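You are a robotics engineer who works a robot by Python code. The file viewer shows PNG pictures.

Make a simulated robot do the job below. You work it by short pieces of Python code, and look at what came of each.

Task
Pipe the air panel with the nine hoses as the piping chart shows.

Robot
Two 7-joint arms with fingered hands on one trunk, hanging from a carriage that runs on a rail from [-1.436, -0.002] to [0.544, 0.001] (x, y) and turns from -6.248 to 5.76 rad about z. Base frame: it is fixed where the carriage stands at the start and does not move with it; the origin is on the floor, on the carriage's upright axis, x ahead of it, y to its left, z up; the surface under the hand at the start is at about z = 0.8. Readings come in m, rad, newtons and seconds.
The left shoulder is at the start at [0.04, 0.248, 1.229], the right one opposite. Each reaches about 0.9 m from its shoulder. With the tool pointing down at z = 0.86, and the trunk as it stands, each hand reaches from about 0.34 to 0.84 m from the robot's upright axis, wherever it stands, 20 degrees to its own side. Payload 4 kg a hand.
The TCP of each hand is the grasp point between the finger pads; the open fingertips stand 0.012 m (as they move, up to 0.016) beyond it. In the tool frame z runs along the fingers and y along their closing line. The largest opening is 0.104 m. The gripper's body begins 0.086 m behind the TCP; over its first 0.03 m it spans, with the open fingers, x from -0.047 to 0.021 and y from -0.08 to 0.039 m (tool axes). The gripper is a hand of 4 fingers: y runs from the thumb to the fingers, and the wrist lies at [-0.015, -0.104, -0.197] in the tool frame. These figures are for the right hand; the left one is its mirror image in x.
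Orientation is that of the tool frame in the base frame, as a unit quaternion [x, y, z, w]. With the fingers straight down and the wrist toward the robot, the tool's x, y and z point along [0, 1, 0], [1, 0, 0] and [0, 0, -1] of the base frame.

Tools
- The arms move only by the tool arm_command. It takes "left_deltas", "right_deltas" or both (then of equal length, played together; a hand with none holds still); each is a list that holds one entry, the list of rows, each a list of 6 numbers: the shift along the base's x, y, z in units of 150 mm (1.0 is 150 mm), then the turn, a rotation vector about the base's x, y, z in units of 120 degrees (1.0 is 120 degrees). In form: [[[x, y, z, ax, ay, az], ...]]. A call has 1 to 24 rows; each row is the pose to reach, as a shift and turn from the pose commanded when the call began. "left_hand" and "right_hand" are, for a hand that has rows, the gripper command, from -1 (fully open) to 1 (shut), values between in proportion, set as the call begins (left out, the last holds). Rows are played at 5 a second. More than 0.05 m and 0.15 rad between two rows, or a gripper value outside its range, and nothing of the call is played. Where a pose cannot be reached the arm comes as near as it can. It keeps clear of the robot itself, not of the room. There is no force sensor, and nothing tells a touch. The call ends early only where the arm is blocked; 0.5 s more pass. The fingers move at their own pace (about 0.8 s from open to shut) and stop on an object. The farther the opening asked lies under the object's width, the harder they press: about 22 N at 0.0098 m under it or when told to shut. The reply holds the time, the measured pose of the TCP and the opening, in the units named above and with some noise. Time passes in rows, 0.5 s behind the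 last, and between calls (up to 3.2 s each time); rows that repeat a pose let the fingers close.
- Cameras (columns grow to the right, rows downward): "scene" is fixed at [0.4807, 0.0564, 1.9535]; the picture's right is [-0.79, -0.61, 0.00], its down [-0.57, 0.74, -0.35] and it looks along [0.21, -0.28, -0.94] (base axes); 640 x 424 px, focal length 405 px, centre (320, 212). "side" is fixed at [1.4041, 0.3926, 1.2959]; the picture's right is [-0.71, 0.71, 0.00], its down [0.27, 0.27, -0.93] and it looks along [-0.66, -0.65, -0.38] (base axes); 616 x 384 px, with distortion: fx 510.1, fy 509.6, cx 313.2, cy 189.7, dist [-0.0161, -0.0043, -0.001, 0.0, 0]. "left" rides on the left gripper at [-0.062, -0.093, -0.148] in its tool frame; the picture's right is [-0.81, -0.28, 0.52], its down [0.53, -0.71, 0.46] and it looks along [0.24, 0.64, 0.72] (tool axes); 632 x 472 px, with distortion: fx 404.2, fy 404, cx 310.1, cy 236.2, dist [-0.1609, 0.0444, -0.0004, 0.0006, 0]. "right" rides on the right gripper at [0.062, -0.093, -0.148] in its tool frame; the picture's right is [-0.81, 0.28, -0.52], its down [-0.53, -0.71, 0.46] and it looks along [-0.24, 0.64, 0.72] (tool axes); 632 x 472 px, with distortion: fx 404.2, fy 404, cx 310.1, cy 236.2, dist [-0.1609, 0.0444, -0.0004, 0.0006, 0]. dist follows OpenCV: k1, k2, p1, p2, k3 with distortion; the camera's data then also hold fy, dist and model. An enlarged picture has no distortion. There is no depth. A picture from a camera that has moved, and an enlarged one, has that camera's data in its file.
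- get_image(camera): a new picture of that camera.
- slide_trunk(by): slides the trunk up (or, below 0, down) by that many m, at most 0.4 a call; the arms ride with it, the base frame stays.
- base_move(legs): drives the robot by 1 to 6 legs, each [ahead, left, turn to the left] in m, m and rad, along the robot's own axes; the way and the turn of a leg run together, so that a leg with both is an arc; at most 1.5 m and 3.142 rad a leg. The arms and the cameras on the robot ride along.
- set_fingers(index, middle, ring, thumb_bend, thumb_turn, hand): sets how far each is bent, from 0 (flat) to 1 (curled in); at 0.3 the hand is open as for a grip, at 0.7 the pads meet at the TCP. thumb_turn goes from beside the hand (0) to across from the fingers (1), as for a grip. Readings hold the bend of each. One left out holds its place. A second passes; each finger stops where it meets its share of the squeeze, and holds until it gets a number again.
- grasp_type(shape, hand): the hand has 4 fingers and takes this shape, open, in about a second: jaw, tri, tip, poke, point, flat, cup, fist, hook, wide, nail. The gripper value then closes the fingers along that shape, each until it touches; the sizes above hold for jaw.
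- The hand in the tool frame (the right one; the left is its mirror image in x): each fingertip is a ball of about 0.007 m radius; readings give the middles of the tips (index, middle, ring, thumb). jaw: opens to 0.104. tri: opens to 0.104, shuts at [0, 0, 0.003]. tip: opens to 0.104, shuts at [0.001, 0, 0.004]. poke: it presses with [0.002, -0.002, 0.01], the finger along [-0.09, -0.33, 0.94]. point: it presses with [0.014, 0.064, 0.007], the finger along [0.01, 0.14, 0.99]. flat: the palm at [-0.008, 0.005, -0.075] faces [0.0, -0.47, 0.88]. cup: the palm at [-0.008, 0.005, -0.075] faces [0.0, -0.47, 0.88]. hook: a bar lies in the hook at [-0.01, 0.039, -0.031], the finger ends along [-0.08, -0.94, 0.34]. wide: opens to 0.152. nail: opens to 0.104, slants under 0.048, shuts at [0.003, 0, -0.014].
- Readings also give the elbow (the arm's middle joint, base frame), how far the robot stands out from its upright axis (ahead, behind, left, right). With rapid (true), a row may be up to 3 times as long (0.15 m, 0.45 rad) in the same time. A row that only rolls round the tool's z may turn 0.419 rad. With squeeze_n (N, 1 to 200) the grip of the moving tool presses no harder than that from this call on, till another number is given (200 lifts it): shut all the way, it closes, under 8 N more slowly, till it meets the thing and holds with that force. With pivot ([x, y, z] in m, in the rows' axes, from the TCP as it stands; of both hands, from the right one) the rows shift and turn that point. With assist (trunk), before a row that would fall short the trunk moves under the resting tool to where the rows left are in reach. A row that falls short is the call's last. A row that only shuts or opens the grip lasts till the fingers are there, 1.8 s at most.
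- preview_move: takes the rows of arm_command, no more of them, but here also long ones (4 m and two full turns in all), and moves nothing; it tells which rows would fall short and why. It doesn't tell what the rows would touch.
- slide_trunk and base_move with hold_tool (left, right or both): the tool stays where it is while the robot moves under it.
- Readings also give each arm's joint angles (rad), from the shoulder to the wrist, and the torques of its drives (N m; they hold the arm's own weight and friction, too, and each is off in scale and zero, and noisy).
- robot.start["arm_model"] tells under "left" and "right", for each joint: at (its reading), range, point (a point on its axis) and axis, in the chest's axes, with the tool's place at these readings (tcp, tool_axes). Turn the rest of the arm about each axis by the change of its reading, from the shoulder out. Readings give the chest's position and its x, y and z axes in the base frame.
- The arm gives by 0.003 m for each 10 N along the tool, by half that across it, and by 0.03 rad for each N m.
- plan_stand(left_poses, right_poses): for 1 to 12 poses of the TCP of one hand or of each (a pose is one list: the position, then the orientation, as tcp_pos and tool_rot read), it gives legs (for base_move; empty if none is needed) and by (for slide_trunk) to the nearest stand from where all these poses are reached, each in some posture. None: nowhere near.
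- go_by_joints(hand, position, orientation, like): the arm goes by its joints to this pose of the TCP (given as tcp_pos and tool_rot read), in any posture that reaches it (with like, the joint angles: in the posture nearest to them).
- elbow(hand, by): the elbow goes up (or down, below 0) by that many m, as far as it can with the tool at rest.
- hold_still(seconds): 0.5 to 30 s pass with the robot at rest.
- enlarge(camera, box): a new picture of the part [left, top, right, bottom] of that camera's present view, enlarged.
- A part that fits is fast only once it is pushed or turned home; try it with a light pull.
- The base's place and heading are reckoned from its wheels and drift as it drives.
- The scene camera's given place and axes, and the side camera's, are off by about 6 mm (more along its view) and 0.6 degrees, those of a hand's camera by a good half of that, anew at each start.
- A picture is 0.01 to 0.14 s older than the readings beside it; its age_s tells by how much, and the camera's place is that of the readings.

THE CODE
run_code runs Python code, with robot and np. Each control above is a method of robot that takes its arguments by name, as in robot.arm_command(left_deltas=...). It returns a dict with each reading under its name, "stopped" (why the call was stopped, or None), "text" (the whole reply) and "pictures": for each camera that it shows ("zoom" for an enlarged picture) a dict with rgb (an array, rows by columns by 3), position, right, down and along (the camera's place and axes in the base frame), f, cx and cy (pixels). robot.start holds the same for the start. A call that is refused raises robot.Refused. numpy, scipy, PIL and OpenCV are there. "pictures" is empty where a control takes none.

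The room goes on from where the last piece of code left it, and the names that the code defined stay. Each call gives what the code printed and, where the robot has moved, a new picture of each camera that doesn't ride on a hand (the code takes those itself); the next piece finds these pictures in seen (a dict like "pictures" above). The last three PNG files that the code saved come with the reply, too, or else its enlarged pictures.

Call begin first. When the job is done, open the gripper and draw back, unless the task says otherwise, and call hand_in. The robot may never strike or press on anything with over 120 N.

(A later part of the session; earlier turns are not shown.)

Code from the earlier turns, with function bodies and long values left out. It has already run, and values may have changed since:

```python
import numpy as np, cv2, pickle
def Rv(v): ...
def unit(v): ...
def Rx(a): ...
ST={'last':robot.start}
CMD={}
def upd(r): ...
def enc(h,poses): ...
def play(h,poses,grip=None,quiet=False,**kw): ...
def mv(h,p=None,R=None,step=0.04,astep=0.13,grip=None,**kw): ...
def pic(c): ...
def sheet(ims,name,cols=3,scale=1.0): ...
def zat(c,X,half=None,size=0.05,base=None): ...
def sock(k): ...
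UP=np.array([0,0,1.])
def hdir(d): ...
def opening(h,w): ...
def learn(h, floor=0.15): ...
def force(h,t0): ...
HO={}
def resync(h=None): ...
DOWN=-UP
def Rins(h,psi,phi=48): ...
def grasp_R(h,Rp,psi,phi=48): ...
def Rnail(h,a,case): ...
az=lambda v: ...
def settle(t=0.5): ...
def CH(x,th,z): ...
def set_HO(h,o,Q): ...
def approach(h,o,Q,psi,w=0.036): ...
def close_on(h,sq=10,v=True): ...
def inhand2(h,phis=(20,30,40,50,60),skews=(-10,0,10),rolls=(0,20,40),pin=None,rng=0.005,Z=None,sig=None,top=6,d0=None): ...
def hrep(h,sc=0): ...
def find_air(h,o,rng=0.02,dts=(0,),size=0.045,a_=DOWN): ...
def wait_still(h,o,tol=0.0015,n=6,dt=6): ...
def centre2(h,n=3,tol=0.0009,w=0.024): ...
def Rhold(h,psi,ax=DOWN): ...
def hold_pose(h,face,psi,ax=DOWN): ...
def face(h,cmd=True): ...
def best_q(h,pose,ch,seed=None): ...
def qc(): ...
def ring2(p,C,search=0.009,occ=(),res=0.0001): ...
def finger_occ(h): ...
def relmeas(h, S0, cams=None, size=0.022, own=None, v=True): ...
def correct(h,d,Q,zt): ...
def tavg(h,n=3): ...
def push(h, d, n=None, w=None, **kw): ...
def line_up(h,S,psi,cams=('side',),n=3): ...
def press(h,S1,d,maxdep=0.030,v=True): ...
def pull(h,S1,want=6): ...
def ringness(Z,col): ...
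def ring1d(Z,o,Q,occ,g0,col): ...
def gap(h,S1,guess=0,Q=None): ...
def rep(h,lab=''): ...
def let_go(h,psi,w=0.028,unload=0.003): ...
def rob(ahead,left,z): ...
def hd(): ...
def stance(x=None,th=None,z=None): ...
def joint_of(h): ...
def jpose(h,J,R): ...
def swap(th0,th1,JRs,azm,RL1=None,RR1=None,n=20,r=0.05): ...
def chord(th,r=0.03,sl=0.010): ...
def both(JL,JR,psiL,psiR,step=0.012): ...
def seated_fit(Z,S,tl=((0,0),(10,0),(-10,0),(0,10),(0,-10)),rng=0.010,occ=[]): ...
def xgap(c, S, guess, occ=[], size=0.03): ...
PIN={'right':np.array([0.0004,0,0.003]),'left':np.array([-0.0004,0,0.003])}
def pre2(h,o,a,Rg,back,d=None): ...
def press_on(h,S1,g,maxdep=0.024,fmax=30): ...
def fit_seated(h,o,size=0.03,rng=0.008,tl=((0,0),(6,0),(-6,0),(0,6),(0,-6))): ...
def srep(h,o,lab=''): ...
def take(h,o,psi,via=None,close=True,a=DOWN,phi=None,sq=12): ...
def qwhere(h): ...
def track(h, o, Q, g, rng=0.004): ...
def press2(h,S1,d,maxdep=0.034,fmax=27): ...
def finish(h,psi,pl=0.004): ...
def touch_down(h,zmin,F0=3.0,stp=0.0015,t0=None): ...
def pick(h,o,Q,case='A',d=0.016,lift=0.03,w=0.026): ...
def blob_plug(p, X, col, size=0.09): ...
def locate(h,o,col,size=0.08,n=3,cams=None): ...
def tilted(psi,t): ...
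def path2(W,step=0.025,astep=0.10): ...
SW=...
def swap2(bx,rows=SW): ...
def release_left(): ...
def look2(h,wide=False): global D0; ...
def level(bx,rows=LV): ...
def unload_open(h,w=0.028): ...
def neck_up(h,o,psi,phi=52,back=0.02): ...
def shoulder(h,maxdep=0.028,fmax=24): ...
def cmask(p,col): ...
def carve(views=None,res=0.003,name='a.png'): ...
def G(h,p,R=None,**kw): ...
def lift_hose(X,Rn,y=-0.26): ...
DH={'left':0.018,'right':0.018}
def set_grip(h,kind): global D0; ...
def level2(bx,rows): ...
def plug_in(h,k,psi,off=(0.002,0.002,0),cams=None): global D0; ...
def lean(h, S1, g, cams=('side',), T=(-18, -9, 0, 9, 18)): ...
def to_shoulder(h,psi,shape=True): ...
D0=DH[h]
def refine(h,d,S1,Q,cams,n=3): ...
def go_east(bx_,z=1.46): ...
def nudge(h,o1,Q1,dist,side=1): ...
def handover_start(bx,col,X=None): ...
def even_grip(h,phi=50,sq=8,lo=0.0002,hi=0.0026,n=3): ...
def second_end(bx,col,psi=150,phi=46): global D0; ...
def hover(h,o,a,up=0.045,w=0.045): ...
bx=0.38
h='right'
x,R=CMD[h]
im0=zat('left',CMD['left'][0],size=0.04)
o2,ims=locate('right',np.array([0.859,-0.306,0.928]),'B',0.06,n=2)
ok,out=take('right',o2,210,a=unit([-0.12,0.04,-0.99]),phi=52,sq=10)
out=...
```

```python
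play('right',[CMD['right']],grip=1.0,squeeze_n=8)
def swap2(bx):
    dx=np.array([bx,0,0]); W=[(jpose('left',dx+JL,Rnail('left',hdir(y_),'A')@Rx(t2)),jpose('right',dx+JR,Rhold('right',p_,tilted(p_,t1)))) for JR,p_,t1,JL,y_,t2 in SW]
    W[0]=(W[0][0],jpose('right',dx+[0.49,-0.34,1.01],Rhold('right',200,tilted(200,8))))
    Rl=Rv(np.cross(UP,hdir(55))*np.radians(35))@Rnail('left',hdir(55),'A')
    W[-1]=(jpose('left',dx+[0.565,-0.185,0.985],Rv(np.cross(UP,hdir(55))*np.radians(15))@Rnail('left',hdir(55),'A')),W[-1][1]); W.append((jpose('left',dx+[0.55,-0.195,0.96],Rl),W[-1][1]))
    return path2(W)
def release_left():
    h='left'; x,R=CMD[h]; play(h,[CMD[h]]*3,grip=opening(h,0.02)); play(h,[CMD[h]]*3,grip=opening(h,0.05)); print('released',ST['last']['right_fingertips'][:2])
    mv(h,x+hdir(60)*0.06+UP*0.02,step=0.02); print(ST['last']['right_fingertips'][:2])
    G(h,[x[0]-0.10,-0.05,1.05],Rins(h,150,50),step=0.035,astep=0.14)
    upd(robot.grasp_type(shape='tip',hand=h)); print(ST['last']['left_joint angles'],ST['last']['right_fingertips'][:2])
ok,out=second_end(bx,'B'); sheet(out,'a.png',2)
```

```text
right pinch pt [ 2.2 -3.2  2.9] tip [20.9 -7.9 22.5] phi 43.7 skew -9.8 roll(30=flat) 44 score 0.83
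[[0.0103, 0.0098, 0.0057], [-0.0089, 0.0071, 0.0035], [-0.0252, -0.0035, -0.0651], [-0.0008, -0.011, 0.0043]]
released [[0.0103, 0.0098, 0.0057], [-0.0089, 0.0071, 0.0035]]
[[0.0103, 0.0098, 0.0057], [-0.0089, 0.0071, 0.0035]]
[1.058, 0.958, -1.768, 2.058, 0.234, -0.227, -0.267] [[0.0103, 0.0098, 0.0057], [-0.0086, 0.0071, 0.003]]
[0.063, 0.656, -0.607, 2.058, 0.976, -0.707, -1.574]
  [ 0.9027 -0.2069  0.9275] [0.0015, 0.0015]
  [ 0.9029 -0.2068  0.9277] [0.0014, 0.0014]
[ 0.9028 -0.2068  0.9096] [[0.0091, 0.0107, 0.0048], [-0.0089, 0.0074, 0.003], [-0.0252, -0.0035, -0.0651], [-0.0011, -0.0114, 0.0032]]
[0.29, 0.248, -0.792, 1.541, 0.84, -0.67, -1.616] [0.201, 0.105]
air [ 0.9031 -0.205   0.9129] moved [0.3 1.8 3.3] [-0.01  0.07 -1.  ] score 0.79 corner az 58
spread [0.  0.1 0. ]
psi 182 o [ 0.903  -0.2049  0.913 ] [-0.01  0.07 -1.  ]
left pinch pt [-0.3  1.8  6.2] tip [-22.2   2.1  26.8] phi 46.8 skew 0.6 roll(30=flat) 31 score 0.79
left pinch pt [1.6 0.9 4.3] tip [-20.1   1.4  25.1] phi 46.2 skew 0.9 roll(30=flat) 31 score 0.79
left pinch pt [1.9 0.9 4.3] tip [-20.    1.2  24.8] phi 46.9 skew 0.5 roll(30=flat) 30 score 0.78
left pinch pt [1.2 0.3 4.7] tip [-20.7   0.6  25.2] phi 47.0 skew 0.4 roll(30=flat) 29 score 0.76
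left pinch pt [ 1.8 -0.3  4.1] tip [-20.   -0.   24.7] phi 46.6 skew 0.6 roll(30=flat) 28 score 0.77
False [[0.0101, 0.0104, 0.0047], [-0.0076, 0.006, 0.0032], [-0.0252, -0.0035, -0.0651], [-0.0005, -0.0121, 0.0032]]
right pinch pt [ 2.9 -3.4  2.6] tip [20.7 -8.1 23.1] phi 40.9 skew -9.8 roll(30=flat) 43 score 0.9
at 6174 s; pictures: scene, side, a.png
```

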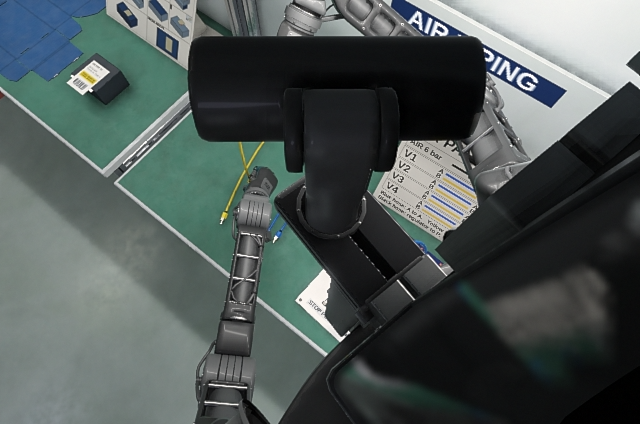

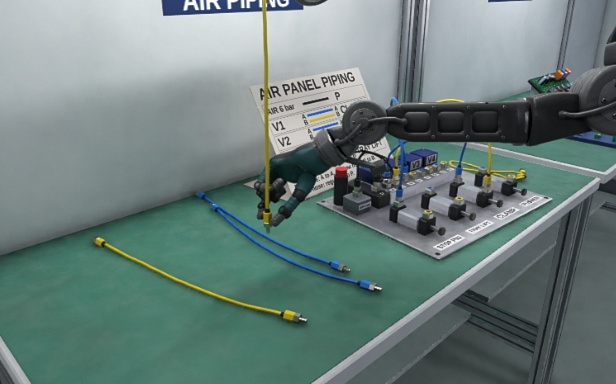

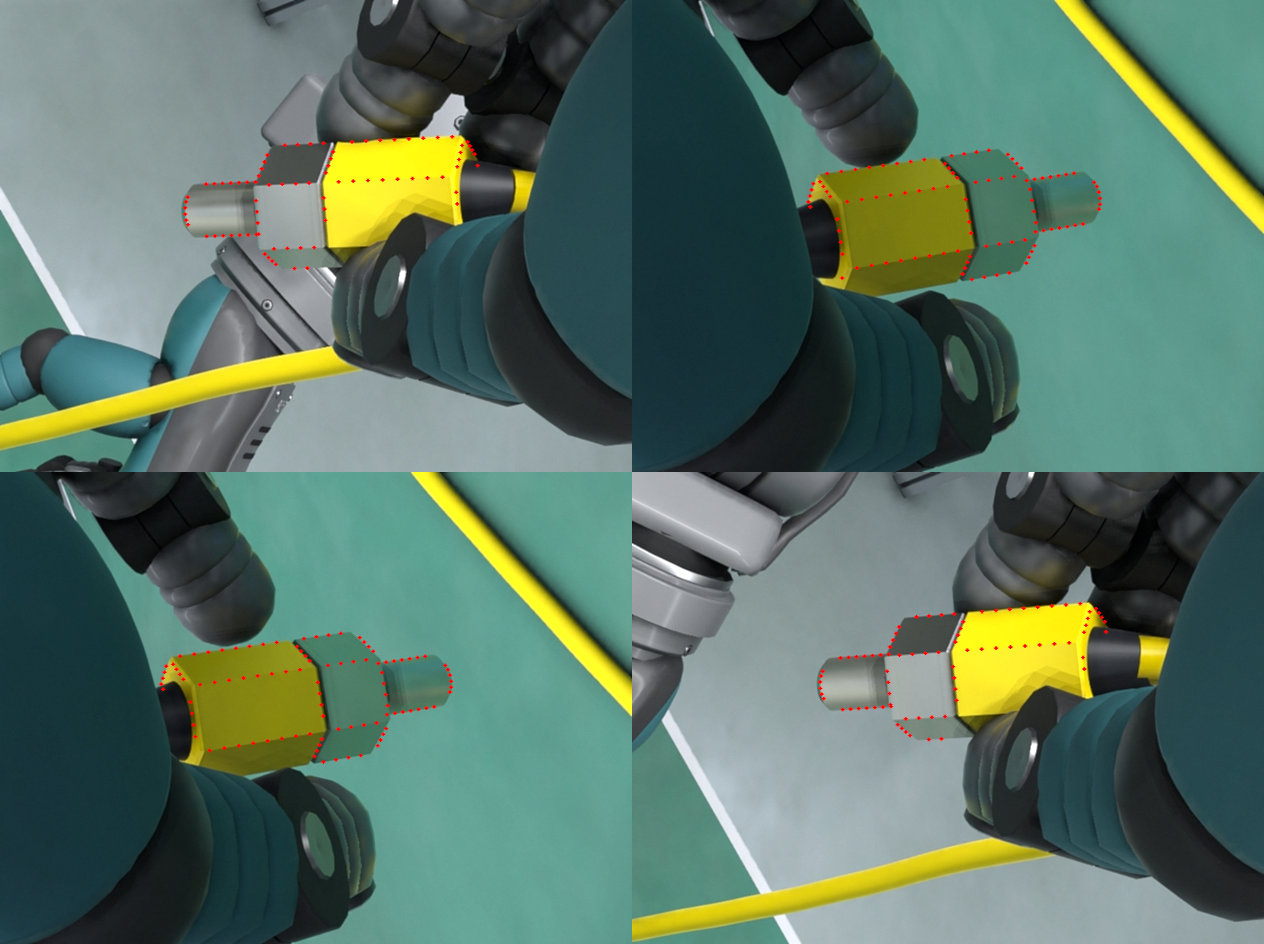

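```python
play('right',[CMD['right']],grip=1.0,squeeze_n=7)
def recentre_close(h,phi,sq):
    x,R=CMD[h]; ot,Rt=HO[h]; o=x+R@ot; Q=R@Rt; Rg=grasp_R(h,Q,az(-R[:,2]),phi)
    mv(h,pre2(h,o,Q[:,2],Rg,0.003),Rg,step=0.003,astep=0.04); settle(0.8)
    for i in range(4):
        im=inhand2(h,phis=(phi,),skews=(0,),rolls=(0,15,45),rng=0.007,top=3); ot,Rt=HO[h]; d=ot-Rt[:,2]*D0-PIN[h]
        if np.linalg.norm(d*[1,0.4,1])<0.0012 or ST['sc']<0.5: break
        mv(h,CMD[h][0]+CMD[h][1]@d*0.9,step=0.003); settle(0.7)
    if ST['sc']<0.5 or np.linalg.norm(d*[1,0.4,1])>0.0017: return False,[im]
    close_on(h,sq,v=False); return True,[im,look2(h)]
set_grip('left','tip'); ok,out=recentre_close('left',51,200); print(ok); sheet(out,'a.png',2)
for bx_,th,z in ((-0.10,-30,1.33),(-0.05,-32,1.33),(-0.08,-36,1.33)):
    ch=CH(bx_,th,z); print(bx_,th,z)
    for ps in (110,125): print('  L',ps,best_q('left',hold_pose('left',sock('SB'),ps),ch))
    for ps in (175,): print('  R',ps,best_q('right',hold_pose('right',sock('V2B'),ps),ch),best_q('right',hold_pose('right',sock('V2B')+[-0.03,-0.03,0.17],ps),ch)[2:])
```

```text
left pinch pt [-3.8  2.3  4.1] tip [-27.5   2.2  22.6] phi 51.9 skew -0.3 roll(30=flat) 29 score 0.83
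left pinch pt [-2.8 -2.4  1.7] tip [-26.1  -2.1  20.6] phi 51.0 skew 0.5 roll(30=flat) 32 score 0.84
left pinch pt [-2.2 -1.8  1.2] tip [-25.7  -1.8  19.8] phi 51.7 skew 0.1 roll(30=flat) 33 score 0.85
left pinch pt [-0.2  0.1  3.6] tip [-23.9  -0.1  21.9] phi 52.4 skew -0.5 roll(30=flat) 32 score 0.85
opening 0.0138 [[-0.0018, 0.0124, 0.0029], [0.0081, -0.0016, -0.0576], [0.0249, -0.0039, -0.0647], [0.0002, -0.0096, 0.0021]]
left pinch pt [-1.   0.4  3.1] tip [-24.5  -2.7  21.4] phi 52.1 skew -6.0 roll(30=flat) 31 score 0.82
True
-0.1 -30 1.33
  L 110 ([0.68, 0.51, -0.66, 0.8, 1.99, -1.28, -2.81], np.float64(0.0), 0.19, 0.086)
  L 125 ([0.48, 0.6, -0.59, 1.12, 1.95, -0.95, -2.58], np.float64(0.0), 0.42, 0.085)
  R 175 ([0.35, 0.36, -0.68, 1.48, 1.29, -0.74, -1.79], np.float64(0.0002), 0.77, 0.032) (0.62, 0.066)
-0.05 -32 1.33
  L 110 ([0.46, 0.65, -0.6, 1.16, 1.99, -1.14, -2.69], np.float64(0.0001), 0.31, 0.086)
  L 125 ([0.28, 0.69, -0.52, 1.39, 1.9, -0.84, -2.49], np.float64(0.0), 0.52, 0.085)
  R 175 ([0.26, 0.44, -0.68, 1.62, 1.28, -0.74, -1.77], np.float64(0.0), 0.84, 0.031) (0.49, 0.063)
-0.08 -36 1.33
  L 110 ([0.45, 0.68, -0.54, 1.09, 2.02, -1.18, -2.73], np.float64(0.0002), 0.27, 0.086)
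  L 125 ([0.26, 0.72, -0.44, 1.33, 1.95, -0.87, -2.53], np.float64(0.0), 0.47, 0.085)
  R 175 ([0.38, 0.3, -0.74, 1.45, 1.29, -0.78, -1.83], np.float64(0.0), 0.7, 0.031) (0.65, 0.081)
at 6186 s; pictures: scene, side, a.png
```

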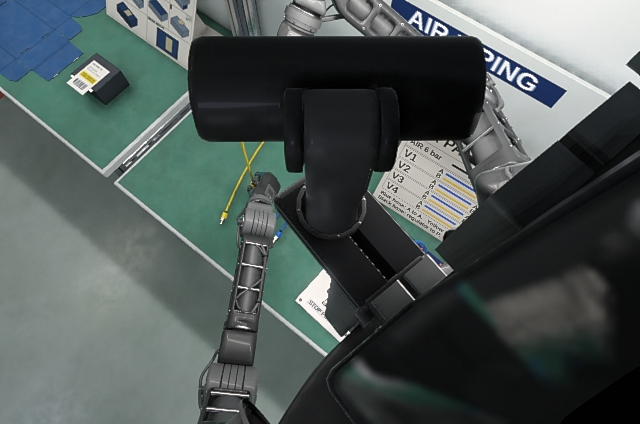

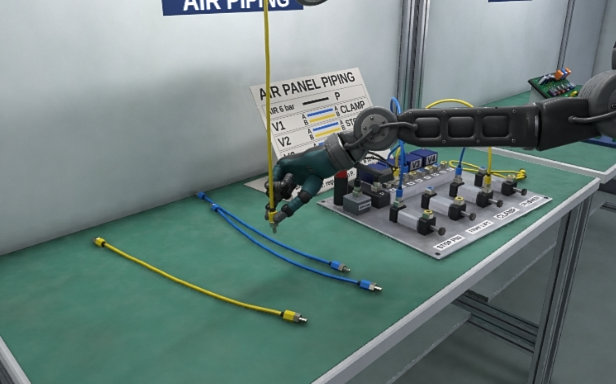

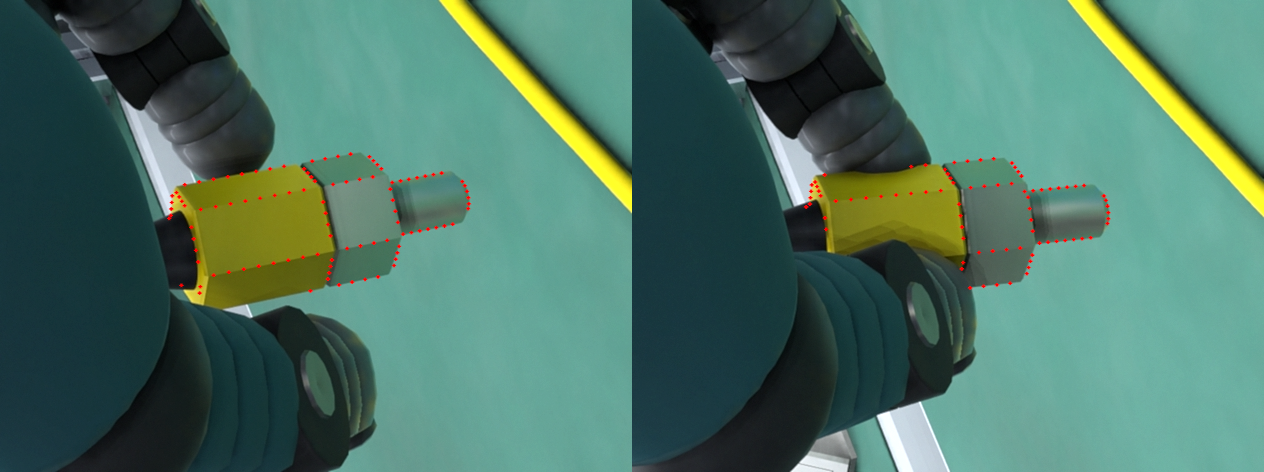

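```python
r=level2(bx,[([0.55,-0.11,1.02],165,0,[0.47,-0.29,1.25],208,15),([0.58,0.0,1.10],150,0,[0.47,-0.25,1.19],200,5),([0.611,0.07,1.16],140,0,[0.467,-0.19,1.15],196,0)])
print(r['left_joint angles'],r['right_joint angles'],r['right_elbow'],r['right_fingertips'][:2])
out=[look2('left'),look2('right')]
stance(None,-32); e=np.array(ST['last']['right_elbow']); print(e)
if e[1]<-0.45: upd(robot.elbow(hand='right',by=-0.04)); resync('right')
stance(-0.05); print(joint_of('left'),joint_of('right'),qwhere('right')[:1])
both([0.56,-0.115,1.16],[0.335,-0.325,1.15],120,178); stance(None,None,1.33)
out+=[zat('side',[0.45,-0.22,1.0],size=0.2),zat('scene',[0.45,-0.22,0.97],size=0.19)]
sheet(out,'a.png',2)
```

```text
[0.747, 1.101, -1.002, 1.698, 2.253, -0.689, -2.292] [0.346, 0.672, -0.557, 1.97, 1.372, -0.946, -1.504] [0.4245, -0.4621, 1.2049] [[0.0098, 0.0104, 0.0057], [-0.0088, 0.0072, 0.0044]]
left pinch pt [-2.2 -0.3  2.5] tip [-24.9  -1.2  22.1] phi 49.0 skew -1.6 roll(30=flat) 32 score 0.74
right pinch pt [ 3.5 -3.7  2.4] tip [20.2 -8.9 23.6] phi 38.4 skew -10.9 roll(30=flat) 46 score 0.86
stance [0.3779, 0.0035, -0.559] 1.4434999999999998 [0.357, 0.134]
[ 0.2773 -0.4533  1.2046]
stance [-0.0526, 0.0011, -0.557] 1.4425 [0.323, 0.1]
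[ 0.5529 -0.1183  1.1593] [ 0.335  -0.3251  1.1495] [(0.1, [-0.14, -0.403, 1.165], 0.06, 2)]
stance [-0.0527, 0.0011, -0.557] 1.3305 [0.238, 0.1]
at 6200 s; pictures: scene, side, a.png
```

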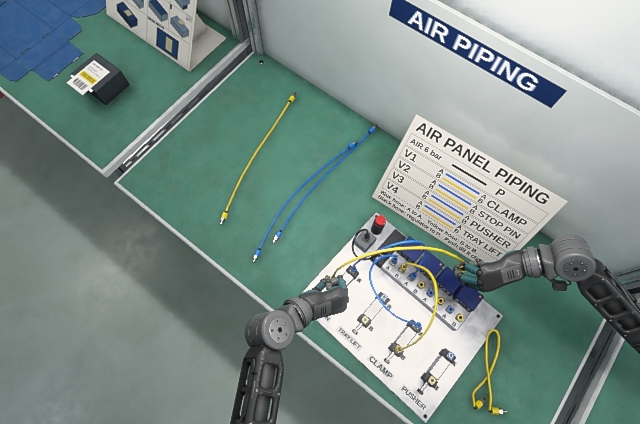

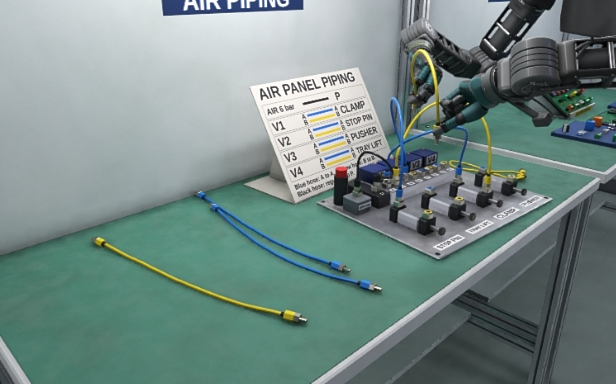

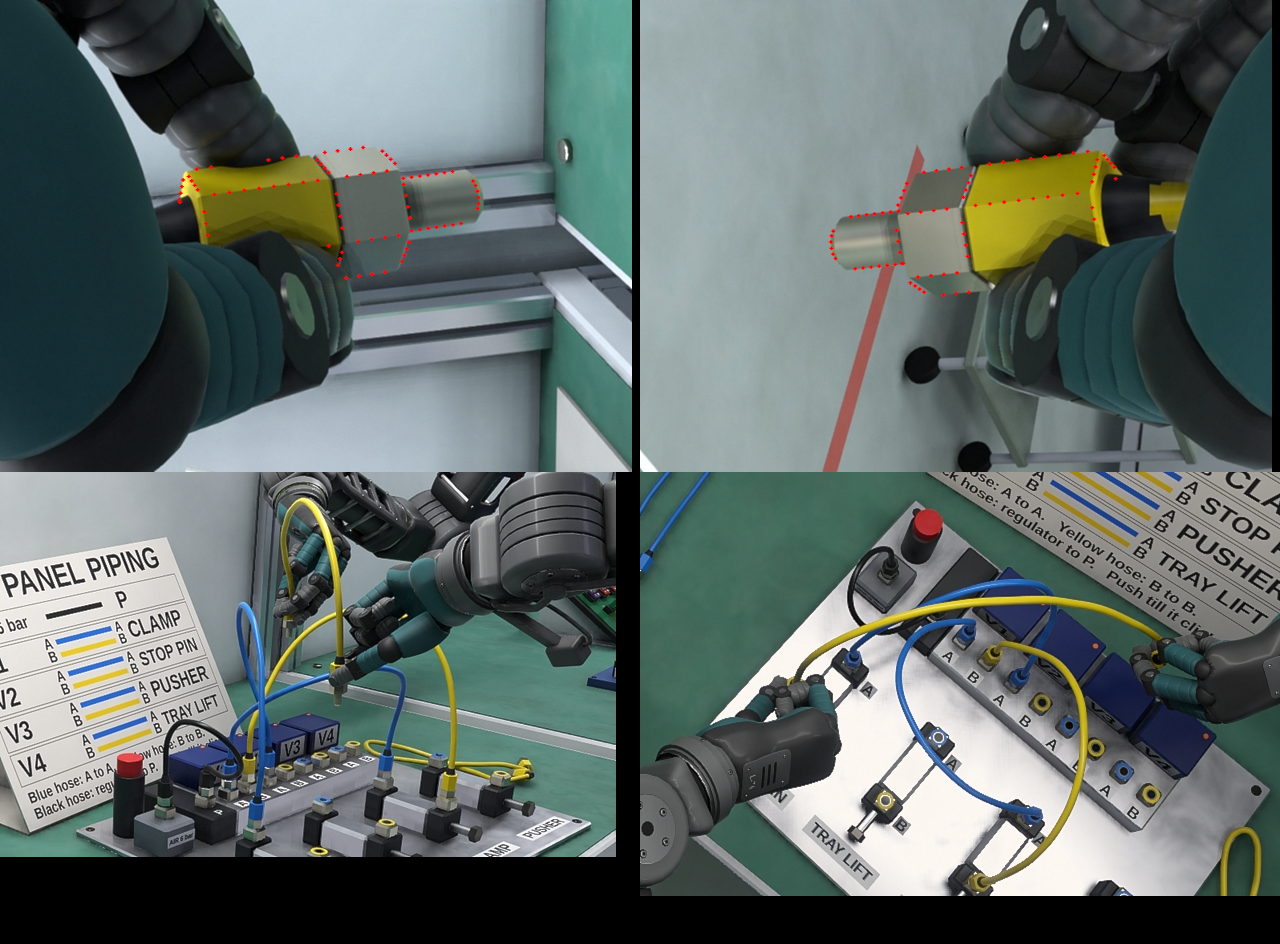

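```python
h='right'; S=sock('V2B')+[0.003,0.002,0]
both([0.55,-0.105,1.02],[0.34,-0.31,0.96],120,178); both([0.55,-0.105,1.02],S+UP*(0.045+0.033),120,178,step=0.008); settle(0.5); learn(h); print(qwhere(h)[:2])
sheet([look2(h),zat('side',S+UP*0.03,size=0.06),zat('left',S+UP*0.03,size=0.08),zat('scene',[0.45,-0.22,0.97],size=0.19)],'a.png',2)
```

```text
[(0.08, [0.214, -0.347, 0.977], 0.025, 6), (0.112, [0.284, -0.331, 1.024], 0.04, 7)]
right pinch pt [ 3.  -3.2  2.8] tip [20.  -9.  23.6] phi 39.3 skew -12.2 roll(30=flat) 46 score 0.8
at 6205 s; pictures: scene, side, a.png
```

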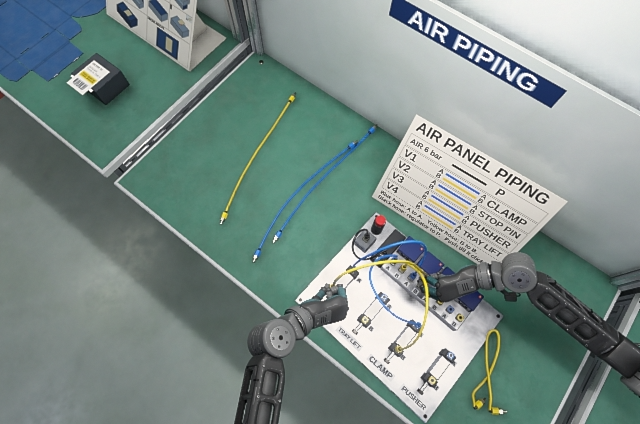

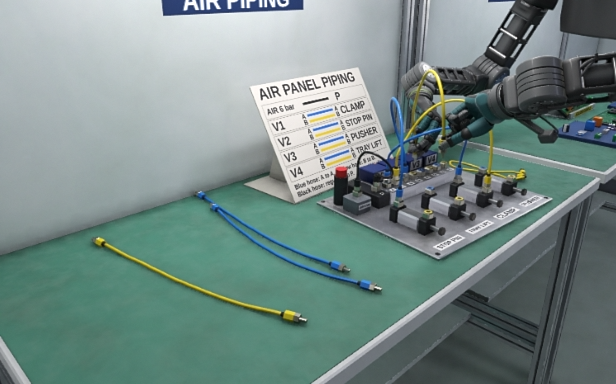

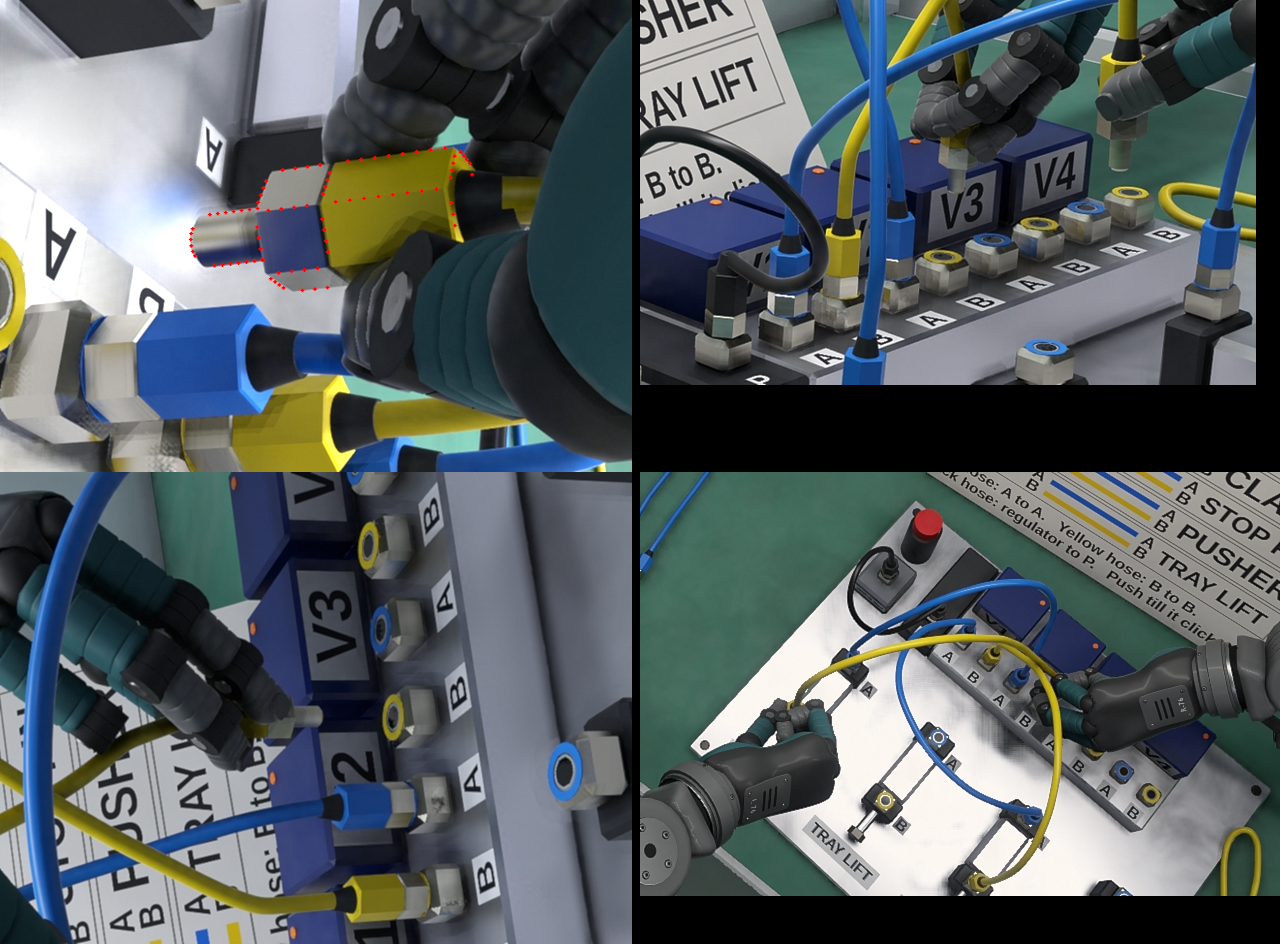

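```python
def plug_in(h,k,psi,off=(0.003,0.002,0),cams=None,soft=False):
    global D0
    D0=DH[h]; other='left' if h=='right' else 'right'; S=sock(k)+off; cams=cams or ('side',other)
    d,S1,Q,ims=line_up(h,S,psi,cams=cams,n=1)
    if not(d[2]<0.0045 and np.hypot(*d[:2])<0.0008 and np.linalg.norm(Q[:2,2])<0.045): d,S1,Q,ims=refine(h,d,S1,Q,cams)
    print('socket off',np.round((S1-sock(k))*1000,1)); st='not aligned'; im2=[]
    if np.hypot(*d[:2])<0.0012 and d[2]<0.0055: st,im2=press2(h,S1,d,soft=soft)
    ST['ims']=(ims+[ims[0]]*3)[:3]+im2[-3:]; sheet(ST['ims'],'a.png',3,scale=0.85); return st,S1,d
st,S1,d=plug_in('right','V2B',178,soft=True)
if st=='in' and ST['plug'][2]<0.0072:
    im=to_shoulder(h,185); st,ims=shoulder(h); sheet(ST['ims'][:2]+ST['ims'][-1:]+[im]+ims[-1:]+[zat('left',S1+UP*0.02,size=0.035)],'a.png',3,scale=0.85)
```

```text
right pinch pt [ 3.  -3.2  2.7] tip [20.2 -9.3 23.3] phi 39.8 skew -12.8 roll(30=flat) 46 score 0.84
 own d [-0.3  2.7  7.6] ring 0.98 1.025 tilt [-0.7 -0.5]
  side d [-1.5  1.3  6. ] ring 0.64 plug 0.61 
  left d [0.5 1.7 6.1] ring 0.97 plug 0.54 
 fused d [1.1 3.2 7.1] n 3
right pinch pt [ 2.8 -2.9  3.1] tip [19.7 -8.6 24.1] phi 38.7 skew -12.0 roll(30=flat) 46 score 0.86
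 own d [1.3 1.  2.9] ring 0.97 0.996 tilt [0.9 0.4]
  side d [-0.   0.6  3.6] ring 0.64 plug 0.6 
  left d [0.2 0.9 3.8] ring 0.9 plug 0.7 
 fused d [0.  0.6 3.6] n 3
socket off [1.  0.2 0. ]
in 5 F [-0.7 -0.8  3.8] moved [-0.3 -0.1 -4.3] gap 9.2 0.78 0.76 tilt [3.3 0. ] slip -0.7
in 9 F [-1.7 -0.6  6.1] moved [ 1.5 -0.9 -7.2] gap 6.5 0.84 0.73 tilt [ 0.6 -0.3] slip -1.2
in 13 F [-1.1 -1.   9.4] moved [ 1.7  0.1 -8.6] gap 5.3 0.84 0.63 tilt [ 0.9 -1. ] slip -1.7
in
 plug [ 0.3749 -0.2865  0.8605] tilt [-0.9  2.2] 0.77 gap 5.0 0.83 neck in tool [-3.2 -3.9 24.9]
 plug [ 0.3752 -0.2866  0.8605] tilt [-0.5  2.5] 0.76 gap 5.3 0.84 neck in tool [ 0.2 -0.5  3.4]
in 7 F [0.7 0.9 7.5] moved [ 2.7  0.2 -5.1] gap 5.2 0.73 0.59 tilt [-0.7  5. ] neck [-0.6 -3.  -1.3] spread 13.7
in 10 F [ 4.9  1.  11.1] moved [-0.7  0.6 -5.1] gap 5.1 0.75 0.51 tilt [0.9 4.4] neck [-0.8 -2.7 -2. ] spread 13.7
in 14 F [ 1.3  0.8 15.1] moved [ 1.   0.5 -5.6] gap 4.5 0.75 0.46 tilt [-0.2  4.2] neck [-1.1 -2.6 -2.3] spread 13.7
!! stopped stopped in row 3 (right hand): the arm was blocked; the commanded pose is now the measured one
in 17 F [2.5 1.1 1.5] moved [ 0.8  0.5 -6.8] gap 3.6 0.81 0.47 tilt [1.7 2.2] neck [-0.4 -2.1 -2.5] spread 12.2
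in 20 F [ 2.6 -0.1  7.8] moved [ 1.4  3.9 -6.8] gap 3.6 0.84 0.46 tilt [0.4 0.2] neck [-0.8 -2.2 -3.2] spread 12.2
in 24 F [1.5 0.5 9.9] moved [ 2.   4.4 -8.6] gap 1.2 0.82 0.37 tilt [-0.7  0.8] neck [-1.1 -2.1 -2.9] spread 12.2
in 28 F [ 6.1  2.  11.7] moved [  1.2   3.  -11.8] gap 0.1 0.81 0.25 tilt [0.6 1.3] neck [-1.2 -2.2 -3.3] spread 12.2
unsure
at 6241 s; pictures: scene, side, a.png
```

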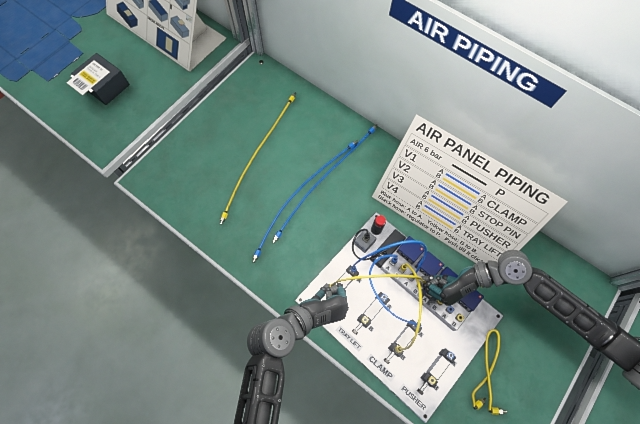

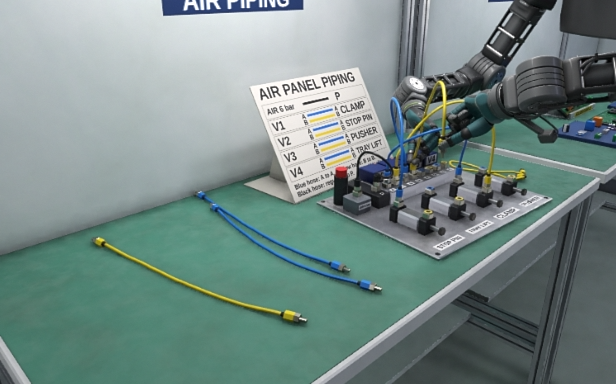

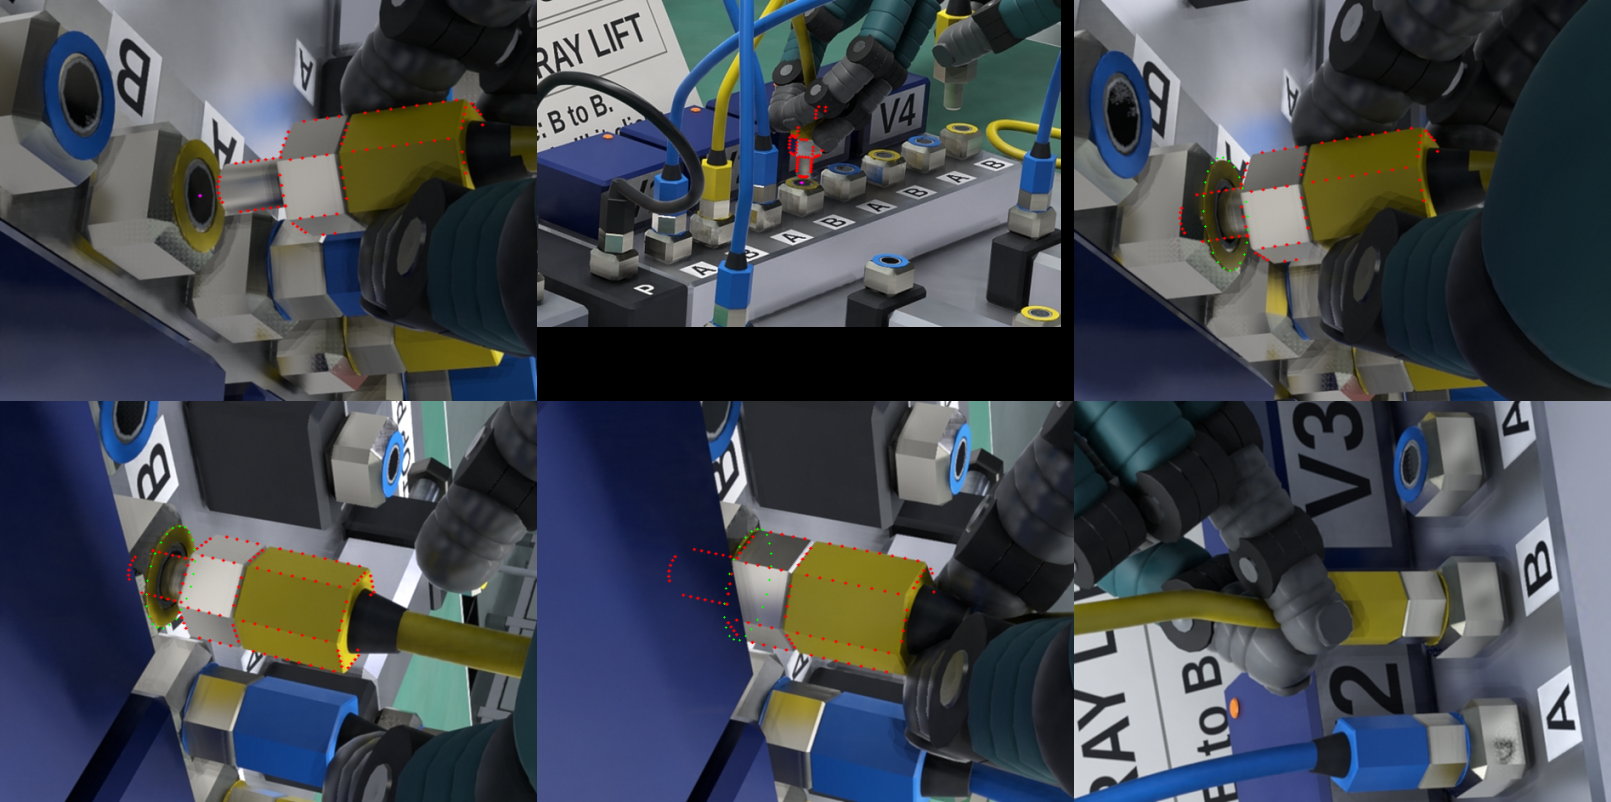

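```python
print(qwhere(h)[:1]); push(h,DOWN*0.003); print(force(h,ST['t00'])); g,im1=xgap('left',S1,0.0005)
push(h,UP*0.008,n=4); print(force(h,ST['t00']))
upd(robot.arm_command(right_deltas=[enc(h,[CMD[h]]*4)],right_hand=opening(h,0.028))); settle(0.5); resync(h); x,R=CMD[h]
mv(h,x+hdir(185)*0.012+UP*0.010,step=0.005); o,Q,s,g,im=fit_seated(h,S1)
mv(h,x+hdir(190)*0.045+UP*0.035,step=0.01); g,im2=xgap('left',S1,0.0005)
G('right',[0.30,-0.30,0.975],Rins('right',182,46),step=0.012); print(qwhere('right')[:1])
h='left'; S=sock('SB')+[0.001,0.001,0]; im3=look2(h)
r=G(h,*hold_pose(h,S+UP*0.045,120),step=0.012,astep=0.06); settle(0.5); learn(h); print(r['left_joint angles'])
sheet([im,im2,look2(h),zat('side',[0.48,-0.2,0.95],size=0.15),pic('right'),zat('scene',[0.45,-0.22,0.97],size=0.19)],'a.png',3,scale=0.85)
```

```text
[(0.031, [0.231, -0.395, 0.927], 0.025, 6)]
[ 5.3213  1.9508 15.4904]
   left gap 0.8 0.64 0.63 tilt [-3.  -5.3]
[7.4886 1.3677 3.0734]
 plug [ 0.3757 -0.2853  0.8548] tilt [4.7 1.8] 0.76 gap 0.5 0.35 neck in tool [-3.2 -1.7 13.3]
   left gap 0.9 0.82 0.75 tilt [ 1.6 -2. ]
[(0.079, [-0.177, -0.417, 1.063], 0.06, 2)]
left pinch pt [-1.2 -1.   3.2] tip [-25.1  -2.4  21.3] phi 52.9 skew -2.7 roll(30=flat) 33 score 0.75
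[0.623, 0.92, -0.998, 1.438, 2.26, -0.763, -2.609]
left pinch pt [-1.  -0.9  3.3] tip [-24.3  -2.6  22.2] phi 51.0 skew -3.2 roll(30=flat) 30 score 0.85
at 6252 s; pictures: scene, side, a.png
```

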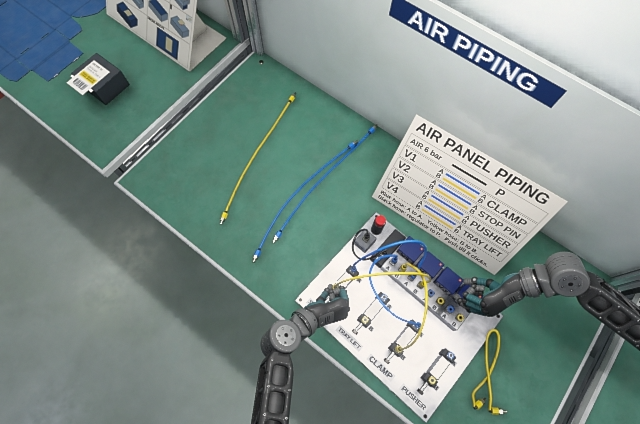

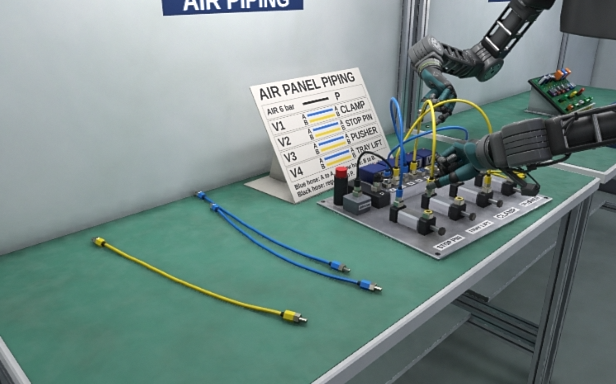

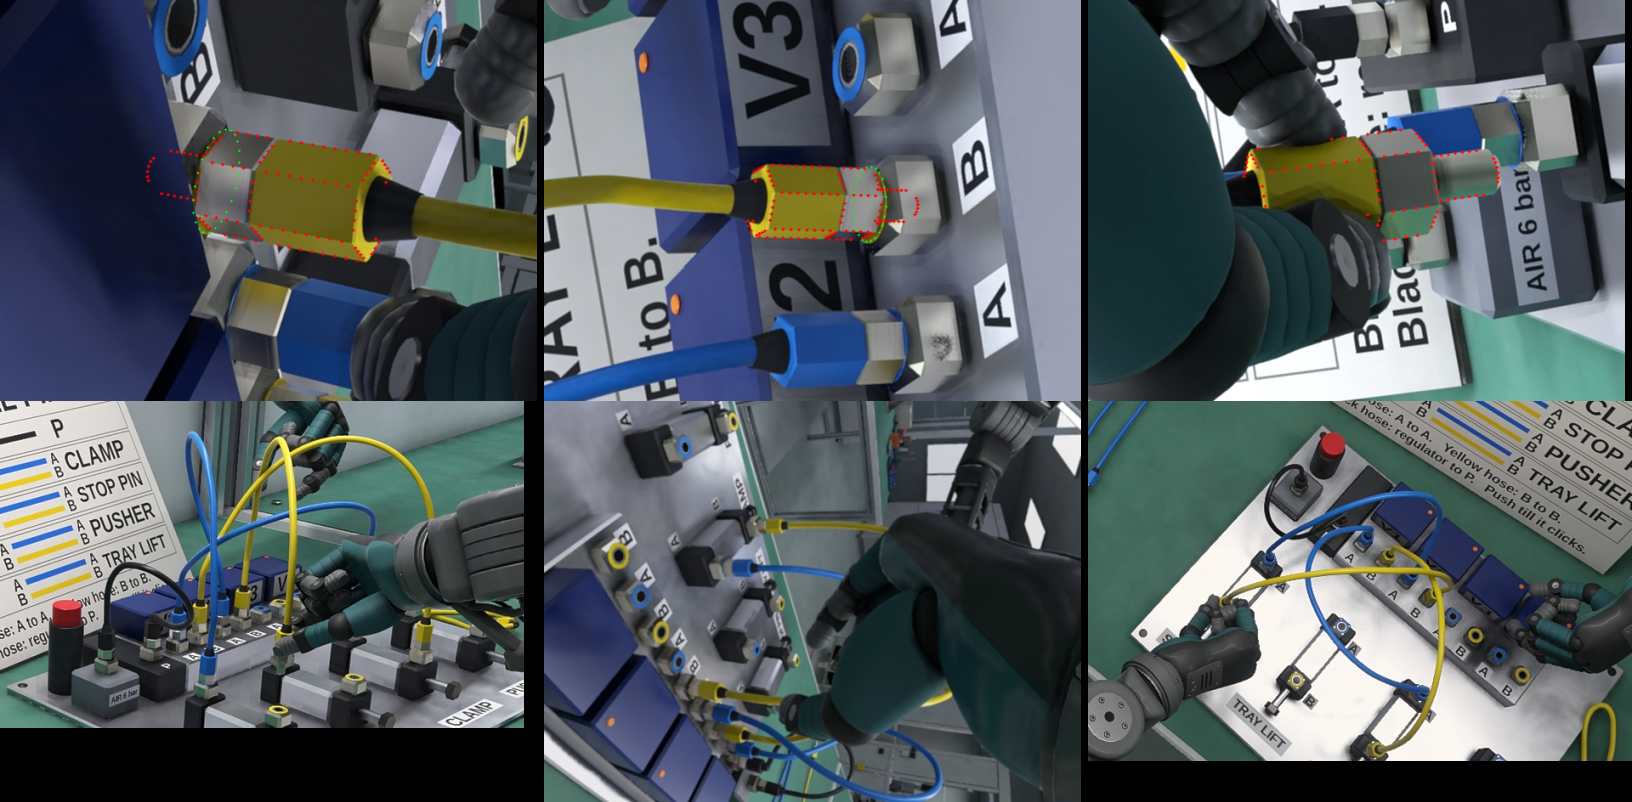

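```python
import inspect
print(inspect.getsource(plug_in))
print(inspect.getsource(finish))
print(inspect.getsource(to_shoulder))
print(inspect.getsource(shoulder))
print(ST.keys() if isinstance(ST,dict) else ST)
print(rob())
```

```text
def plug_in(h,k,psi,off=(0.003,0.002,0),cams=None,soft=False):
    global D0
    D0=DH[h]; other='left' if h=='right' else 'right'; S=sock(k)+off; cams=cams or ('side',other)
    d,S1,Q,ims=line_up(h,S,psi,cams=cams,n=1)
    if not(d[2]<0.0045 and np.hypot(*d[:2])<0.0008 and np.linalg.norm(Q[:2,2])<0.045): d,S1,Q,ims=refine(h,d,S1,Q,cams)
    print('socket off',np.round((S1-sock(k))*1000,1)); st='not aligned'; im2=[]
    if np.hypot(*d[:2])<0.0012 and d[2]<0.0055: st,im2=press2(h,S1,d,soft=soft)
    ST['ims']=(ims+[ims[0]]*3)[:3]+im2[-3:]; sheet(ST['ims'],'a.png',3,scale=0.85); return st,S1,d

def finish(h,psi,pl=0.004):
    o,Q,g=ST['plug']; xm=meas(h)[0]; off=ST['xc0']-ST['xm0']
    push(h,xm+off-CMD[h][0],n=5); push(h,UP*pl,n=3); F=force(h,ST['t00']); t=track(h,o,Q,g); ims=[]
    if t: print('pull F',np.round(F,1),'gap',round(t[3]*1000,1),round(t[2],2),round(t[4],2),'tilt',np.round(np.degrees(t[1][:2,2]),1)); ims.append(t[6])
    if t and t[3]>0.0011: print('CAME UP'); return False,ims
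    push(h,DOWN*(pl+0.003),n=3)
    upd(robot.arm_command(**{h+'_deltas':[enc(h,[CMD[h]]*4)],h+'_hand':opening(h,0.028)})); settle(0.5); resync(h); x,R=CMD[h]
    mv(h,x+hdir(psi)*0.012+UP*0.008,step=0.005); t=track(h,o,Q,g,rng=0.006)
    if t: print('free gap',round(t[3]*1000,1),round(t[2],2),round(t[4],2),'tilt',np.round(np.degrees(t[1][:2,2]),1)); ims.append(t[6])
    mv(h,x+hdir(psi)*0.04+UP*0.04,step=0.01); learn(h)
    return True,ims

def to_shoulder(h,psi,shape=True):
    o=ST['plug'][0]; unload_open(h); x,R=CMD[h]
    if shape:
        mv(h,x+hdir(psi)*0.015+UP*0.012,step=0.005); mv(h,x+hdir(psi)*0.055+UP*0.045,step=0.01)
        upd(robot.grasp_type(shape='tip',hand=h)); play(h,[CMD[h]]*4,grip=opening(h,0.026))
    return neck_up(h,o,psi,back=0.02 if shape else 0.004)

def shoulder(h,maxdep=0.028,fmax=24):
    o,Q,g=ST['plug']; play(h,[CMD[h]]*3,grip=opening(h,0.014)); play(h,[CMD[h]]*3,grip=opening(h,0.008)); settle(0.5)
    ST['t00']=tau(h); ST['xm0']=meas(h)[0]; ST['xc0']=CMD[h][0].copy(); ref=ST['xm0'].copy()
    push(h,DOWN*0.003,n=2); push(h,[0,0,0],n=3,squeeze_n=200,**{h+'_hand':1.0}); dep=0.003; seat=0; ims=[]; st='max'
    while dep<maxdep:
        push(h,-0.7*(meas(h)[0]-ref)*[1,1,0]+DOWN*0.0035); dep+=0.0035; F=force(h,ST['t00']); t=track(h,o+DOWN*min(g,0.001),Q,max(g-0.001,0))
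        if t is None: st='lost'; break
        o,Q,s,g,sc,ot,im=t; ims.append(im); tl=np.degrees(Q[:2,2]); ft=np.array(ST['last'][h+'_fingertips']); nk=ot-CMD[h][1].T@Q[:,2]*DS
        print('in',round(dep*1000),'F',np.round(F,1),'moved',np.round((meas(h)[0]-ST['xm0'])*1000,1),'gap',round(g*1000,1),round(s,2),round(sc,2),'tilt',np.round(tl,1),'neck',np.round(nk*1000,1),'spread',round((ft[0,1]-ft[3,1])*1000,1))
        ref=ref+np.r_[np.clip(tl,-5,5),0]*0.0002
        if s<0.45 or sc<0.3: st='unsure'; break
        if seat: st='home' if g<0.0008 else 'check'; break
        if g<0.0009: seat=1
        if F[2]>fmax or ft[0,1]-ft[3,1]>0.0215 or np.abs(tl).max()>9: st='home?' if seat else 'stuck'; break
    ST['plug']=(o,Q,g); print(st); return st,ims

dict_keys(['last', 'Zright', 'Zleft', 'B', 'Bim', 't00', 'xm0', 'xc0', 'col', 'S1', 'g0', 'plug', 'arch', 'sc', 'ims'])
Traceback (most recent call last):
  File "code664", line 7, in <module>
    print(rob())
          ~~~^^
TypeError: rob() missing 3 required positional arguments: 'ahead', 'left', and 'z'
at 6252 s; pictures: none, as the robot has not moved
```

```python
ST['col']='B'
st,S1,d=plug_in('left','SB',120,off=(0.001,0.001,0))
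print(st,S1,d)
```

```text
left pinch pt [-1.8 -1.6  2.5] tip [-24.8  -3.   21.7] phi 50.2 skew -2.7 roll(30=flat) 30 score 0.76
 own d [-0.3  1.   8.5] ring 1.0 0.993 tilt [-0.1 -1.1]
  side d [-0.4 -0.9  8.2] ring 0.94 plug 0.63 
  right d [-0.9 -0.9  8.7] ring 0.92 plug 0.74 
 fused d [-0.1 -0.4  8.2] n 3
left pinch pt [-2.4 -1.3  2.4] tip [-25.2  -2.2  21.9] phi 49.5 skew -1.7 roll(30=flat) 30 score 0.77
 own d [-1.  -1.   2.5] ring 0.98 0.985 tilt [-0.6 -1.3]
  side d [-2.3 -1.9  2.1] ring 0.75 plug 0.5 
  right d [-2.6 -1.8  3.3] ring 0.8 plug 0.75 
 fused d [-1.  -0.9  2.6] n 3
left pinch pt [-2.  -1.1  2.8] tip [-26.   -3.   20.7] phi 53.2 skew -3.4 roll(30=flat) 31 score 0.79
 own d [-0.9  2.6  2.8] ring 0.97 0.975 tilt [-0.4  4.2]
  side d [-1.9 -0.2  1.4] ring 0.73 plug 0.54 
  right d [-2.9 -0.7  3.6] ring 0.8 plug 0.82 
 fused d [-0.7  0.9  2.2] n 3
left pinch pt [-1.7 -0.7  3.5] tip [-25.3  -2.2  21.9] phi 52.0 skew -2.8 roll(30=flat) 31 score 0.77
 own d [-0.1  0.8  3.3] ring 0.94 0.993 tilt [ 0.4 -1.2]
  side d [-0.3 -0.9  2.5] ring 0.75 plug 0.63 
  right d [-1.6 -1.6  3.7] ring 0.82 plug 0.84 
 fused d [ 0.1 -0.5  2.9] n 3
socket off [2.5 3.5 0. ]
in 5 F [-1.7  1.2  4. ] moved [ 0.5  1.7 -3.9] gap 9.7 0.77 0.54 tilt [-0.6 -5.8] slip 0.1
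in 9 F [0.2 0.3 5.2] moved [ 0.2 -0.6 -5.9] gap 6.5 0.79 0.4 tilt [-1.5 -1.3] slip -0.3
in 13 F [-2.4  2.1 10.3] moved [-1.  -0.3 -9.4] gap 5.7 0.78 0.38 tilt [-1.7  0.6] slip -0.9
in 17 F [-3.   2.4 15. ] moved [  0.1  -1.8 -10.8] gap 5.3 0.79 0.4 tilt [-1.6  2. ] slip -1.8
in 21 F [-4.9  5.3 21.7] moved [  0.   -1.3 -12.6] gap 5.2 0.76 0.41 tilt [-0.8  3.1] slip -3.2
in 25 F [-4.8  5.3 21.9] moved [ -2.   -0.8 -16.7] gap 5.0 0.71 0.33 tilt [1.1 4. ] slip -7.9
stuck
stuck [ 0.5529 -0.1222  0.8546] [ 0.0001 -0.0005  0.0029]
at 6267 s; pictures: scene, side, a.png
```

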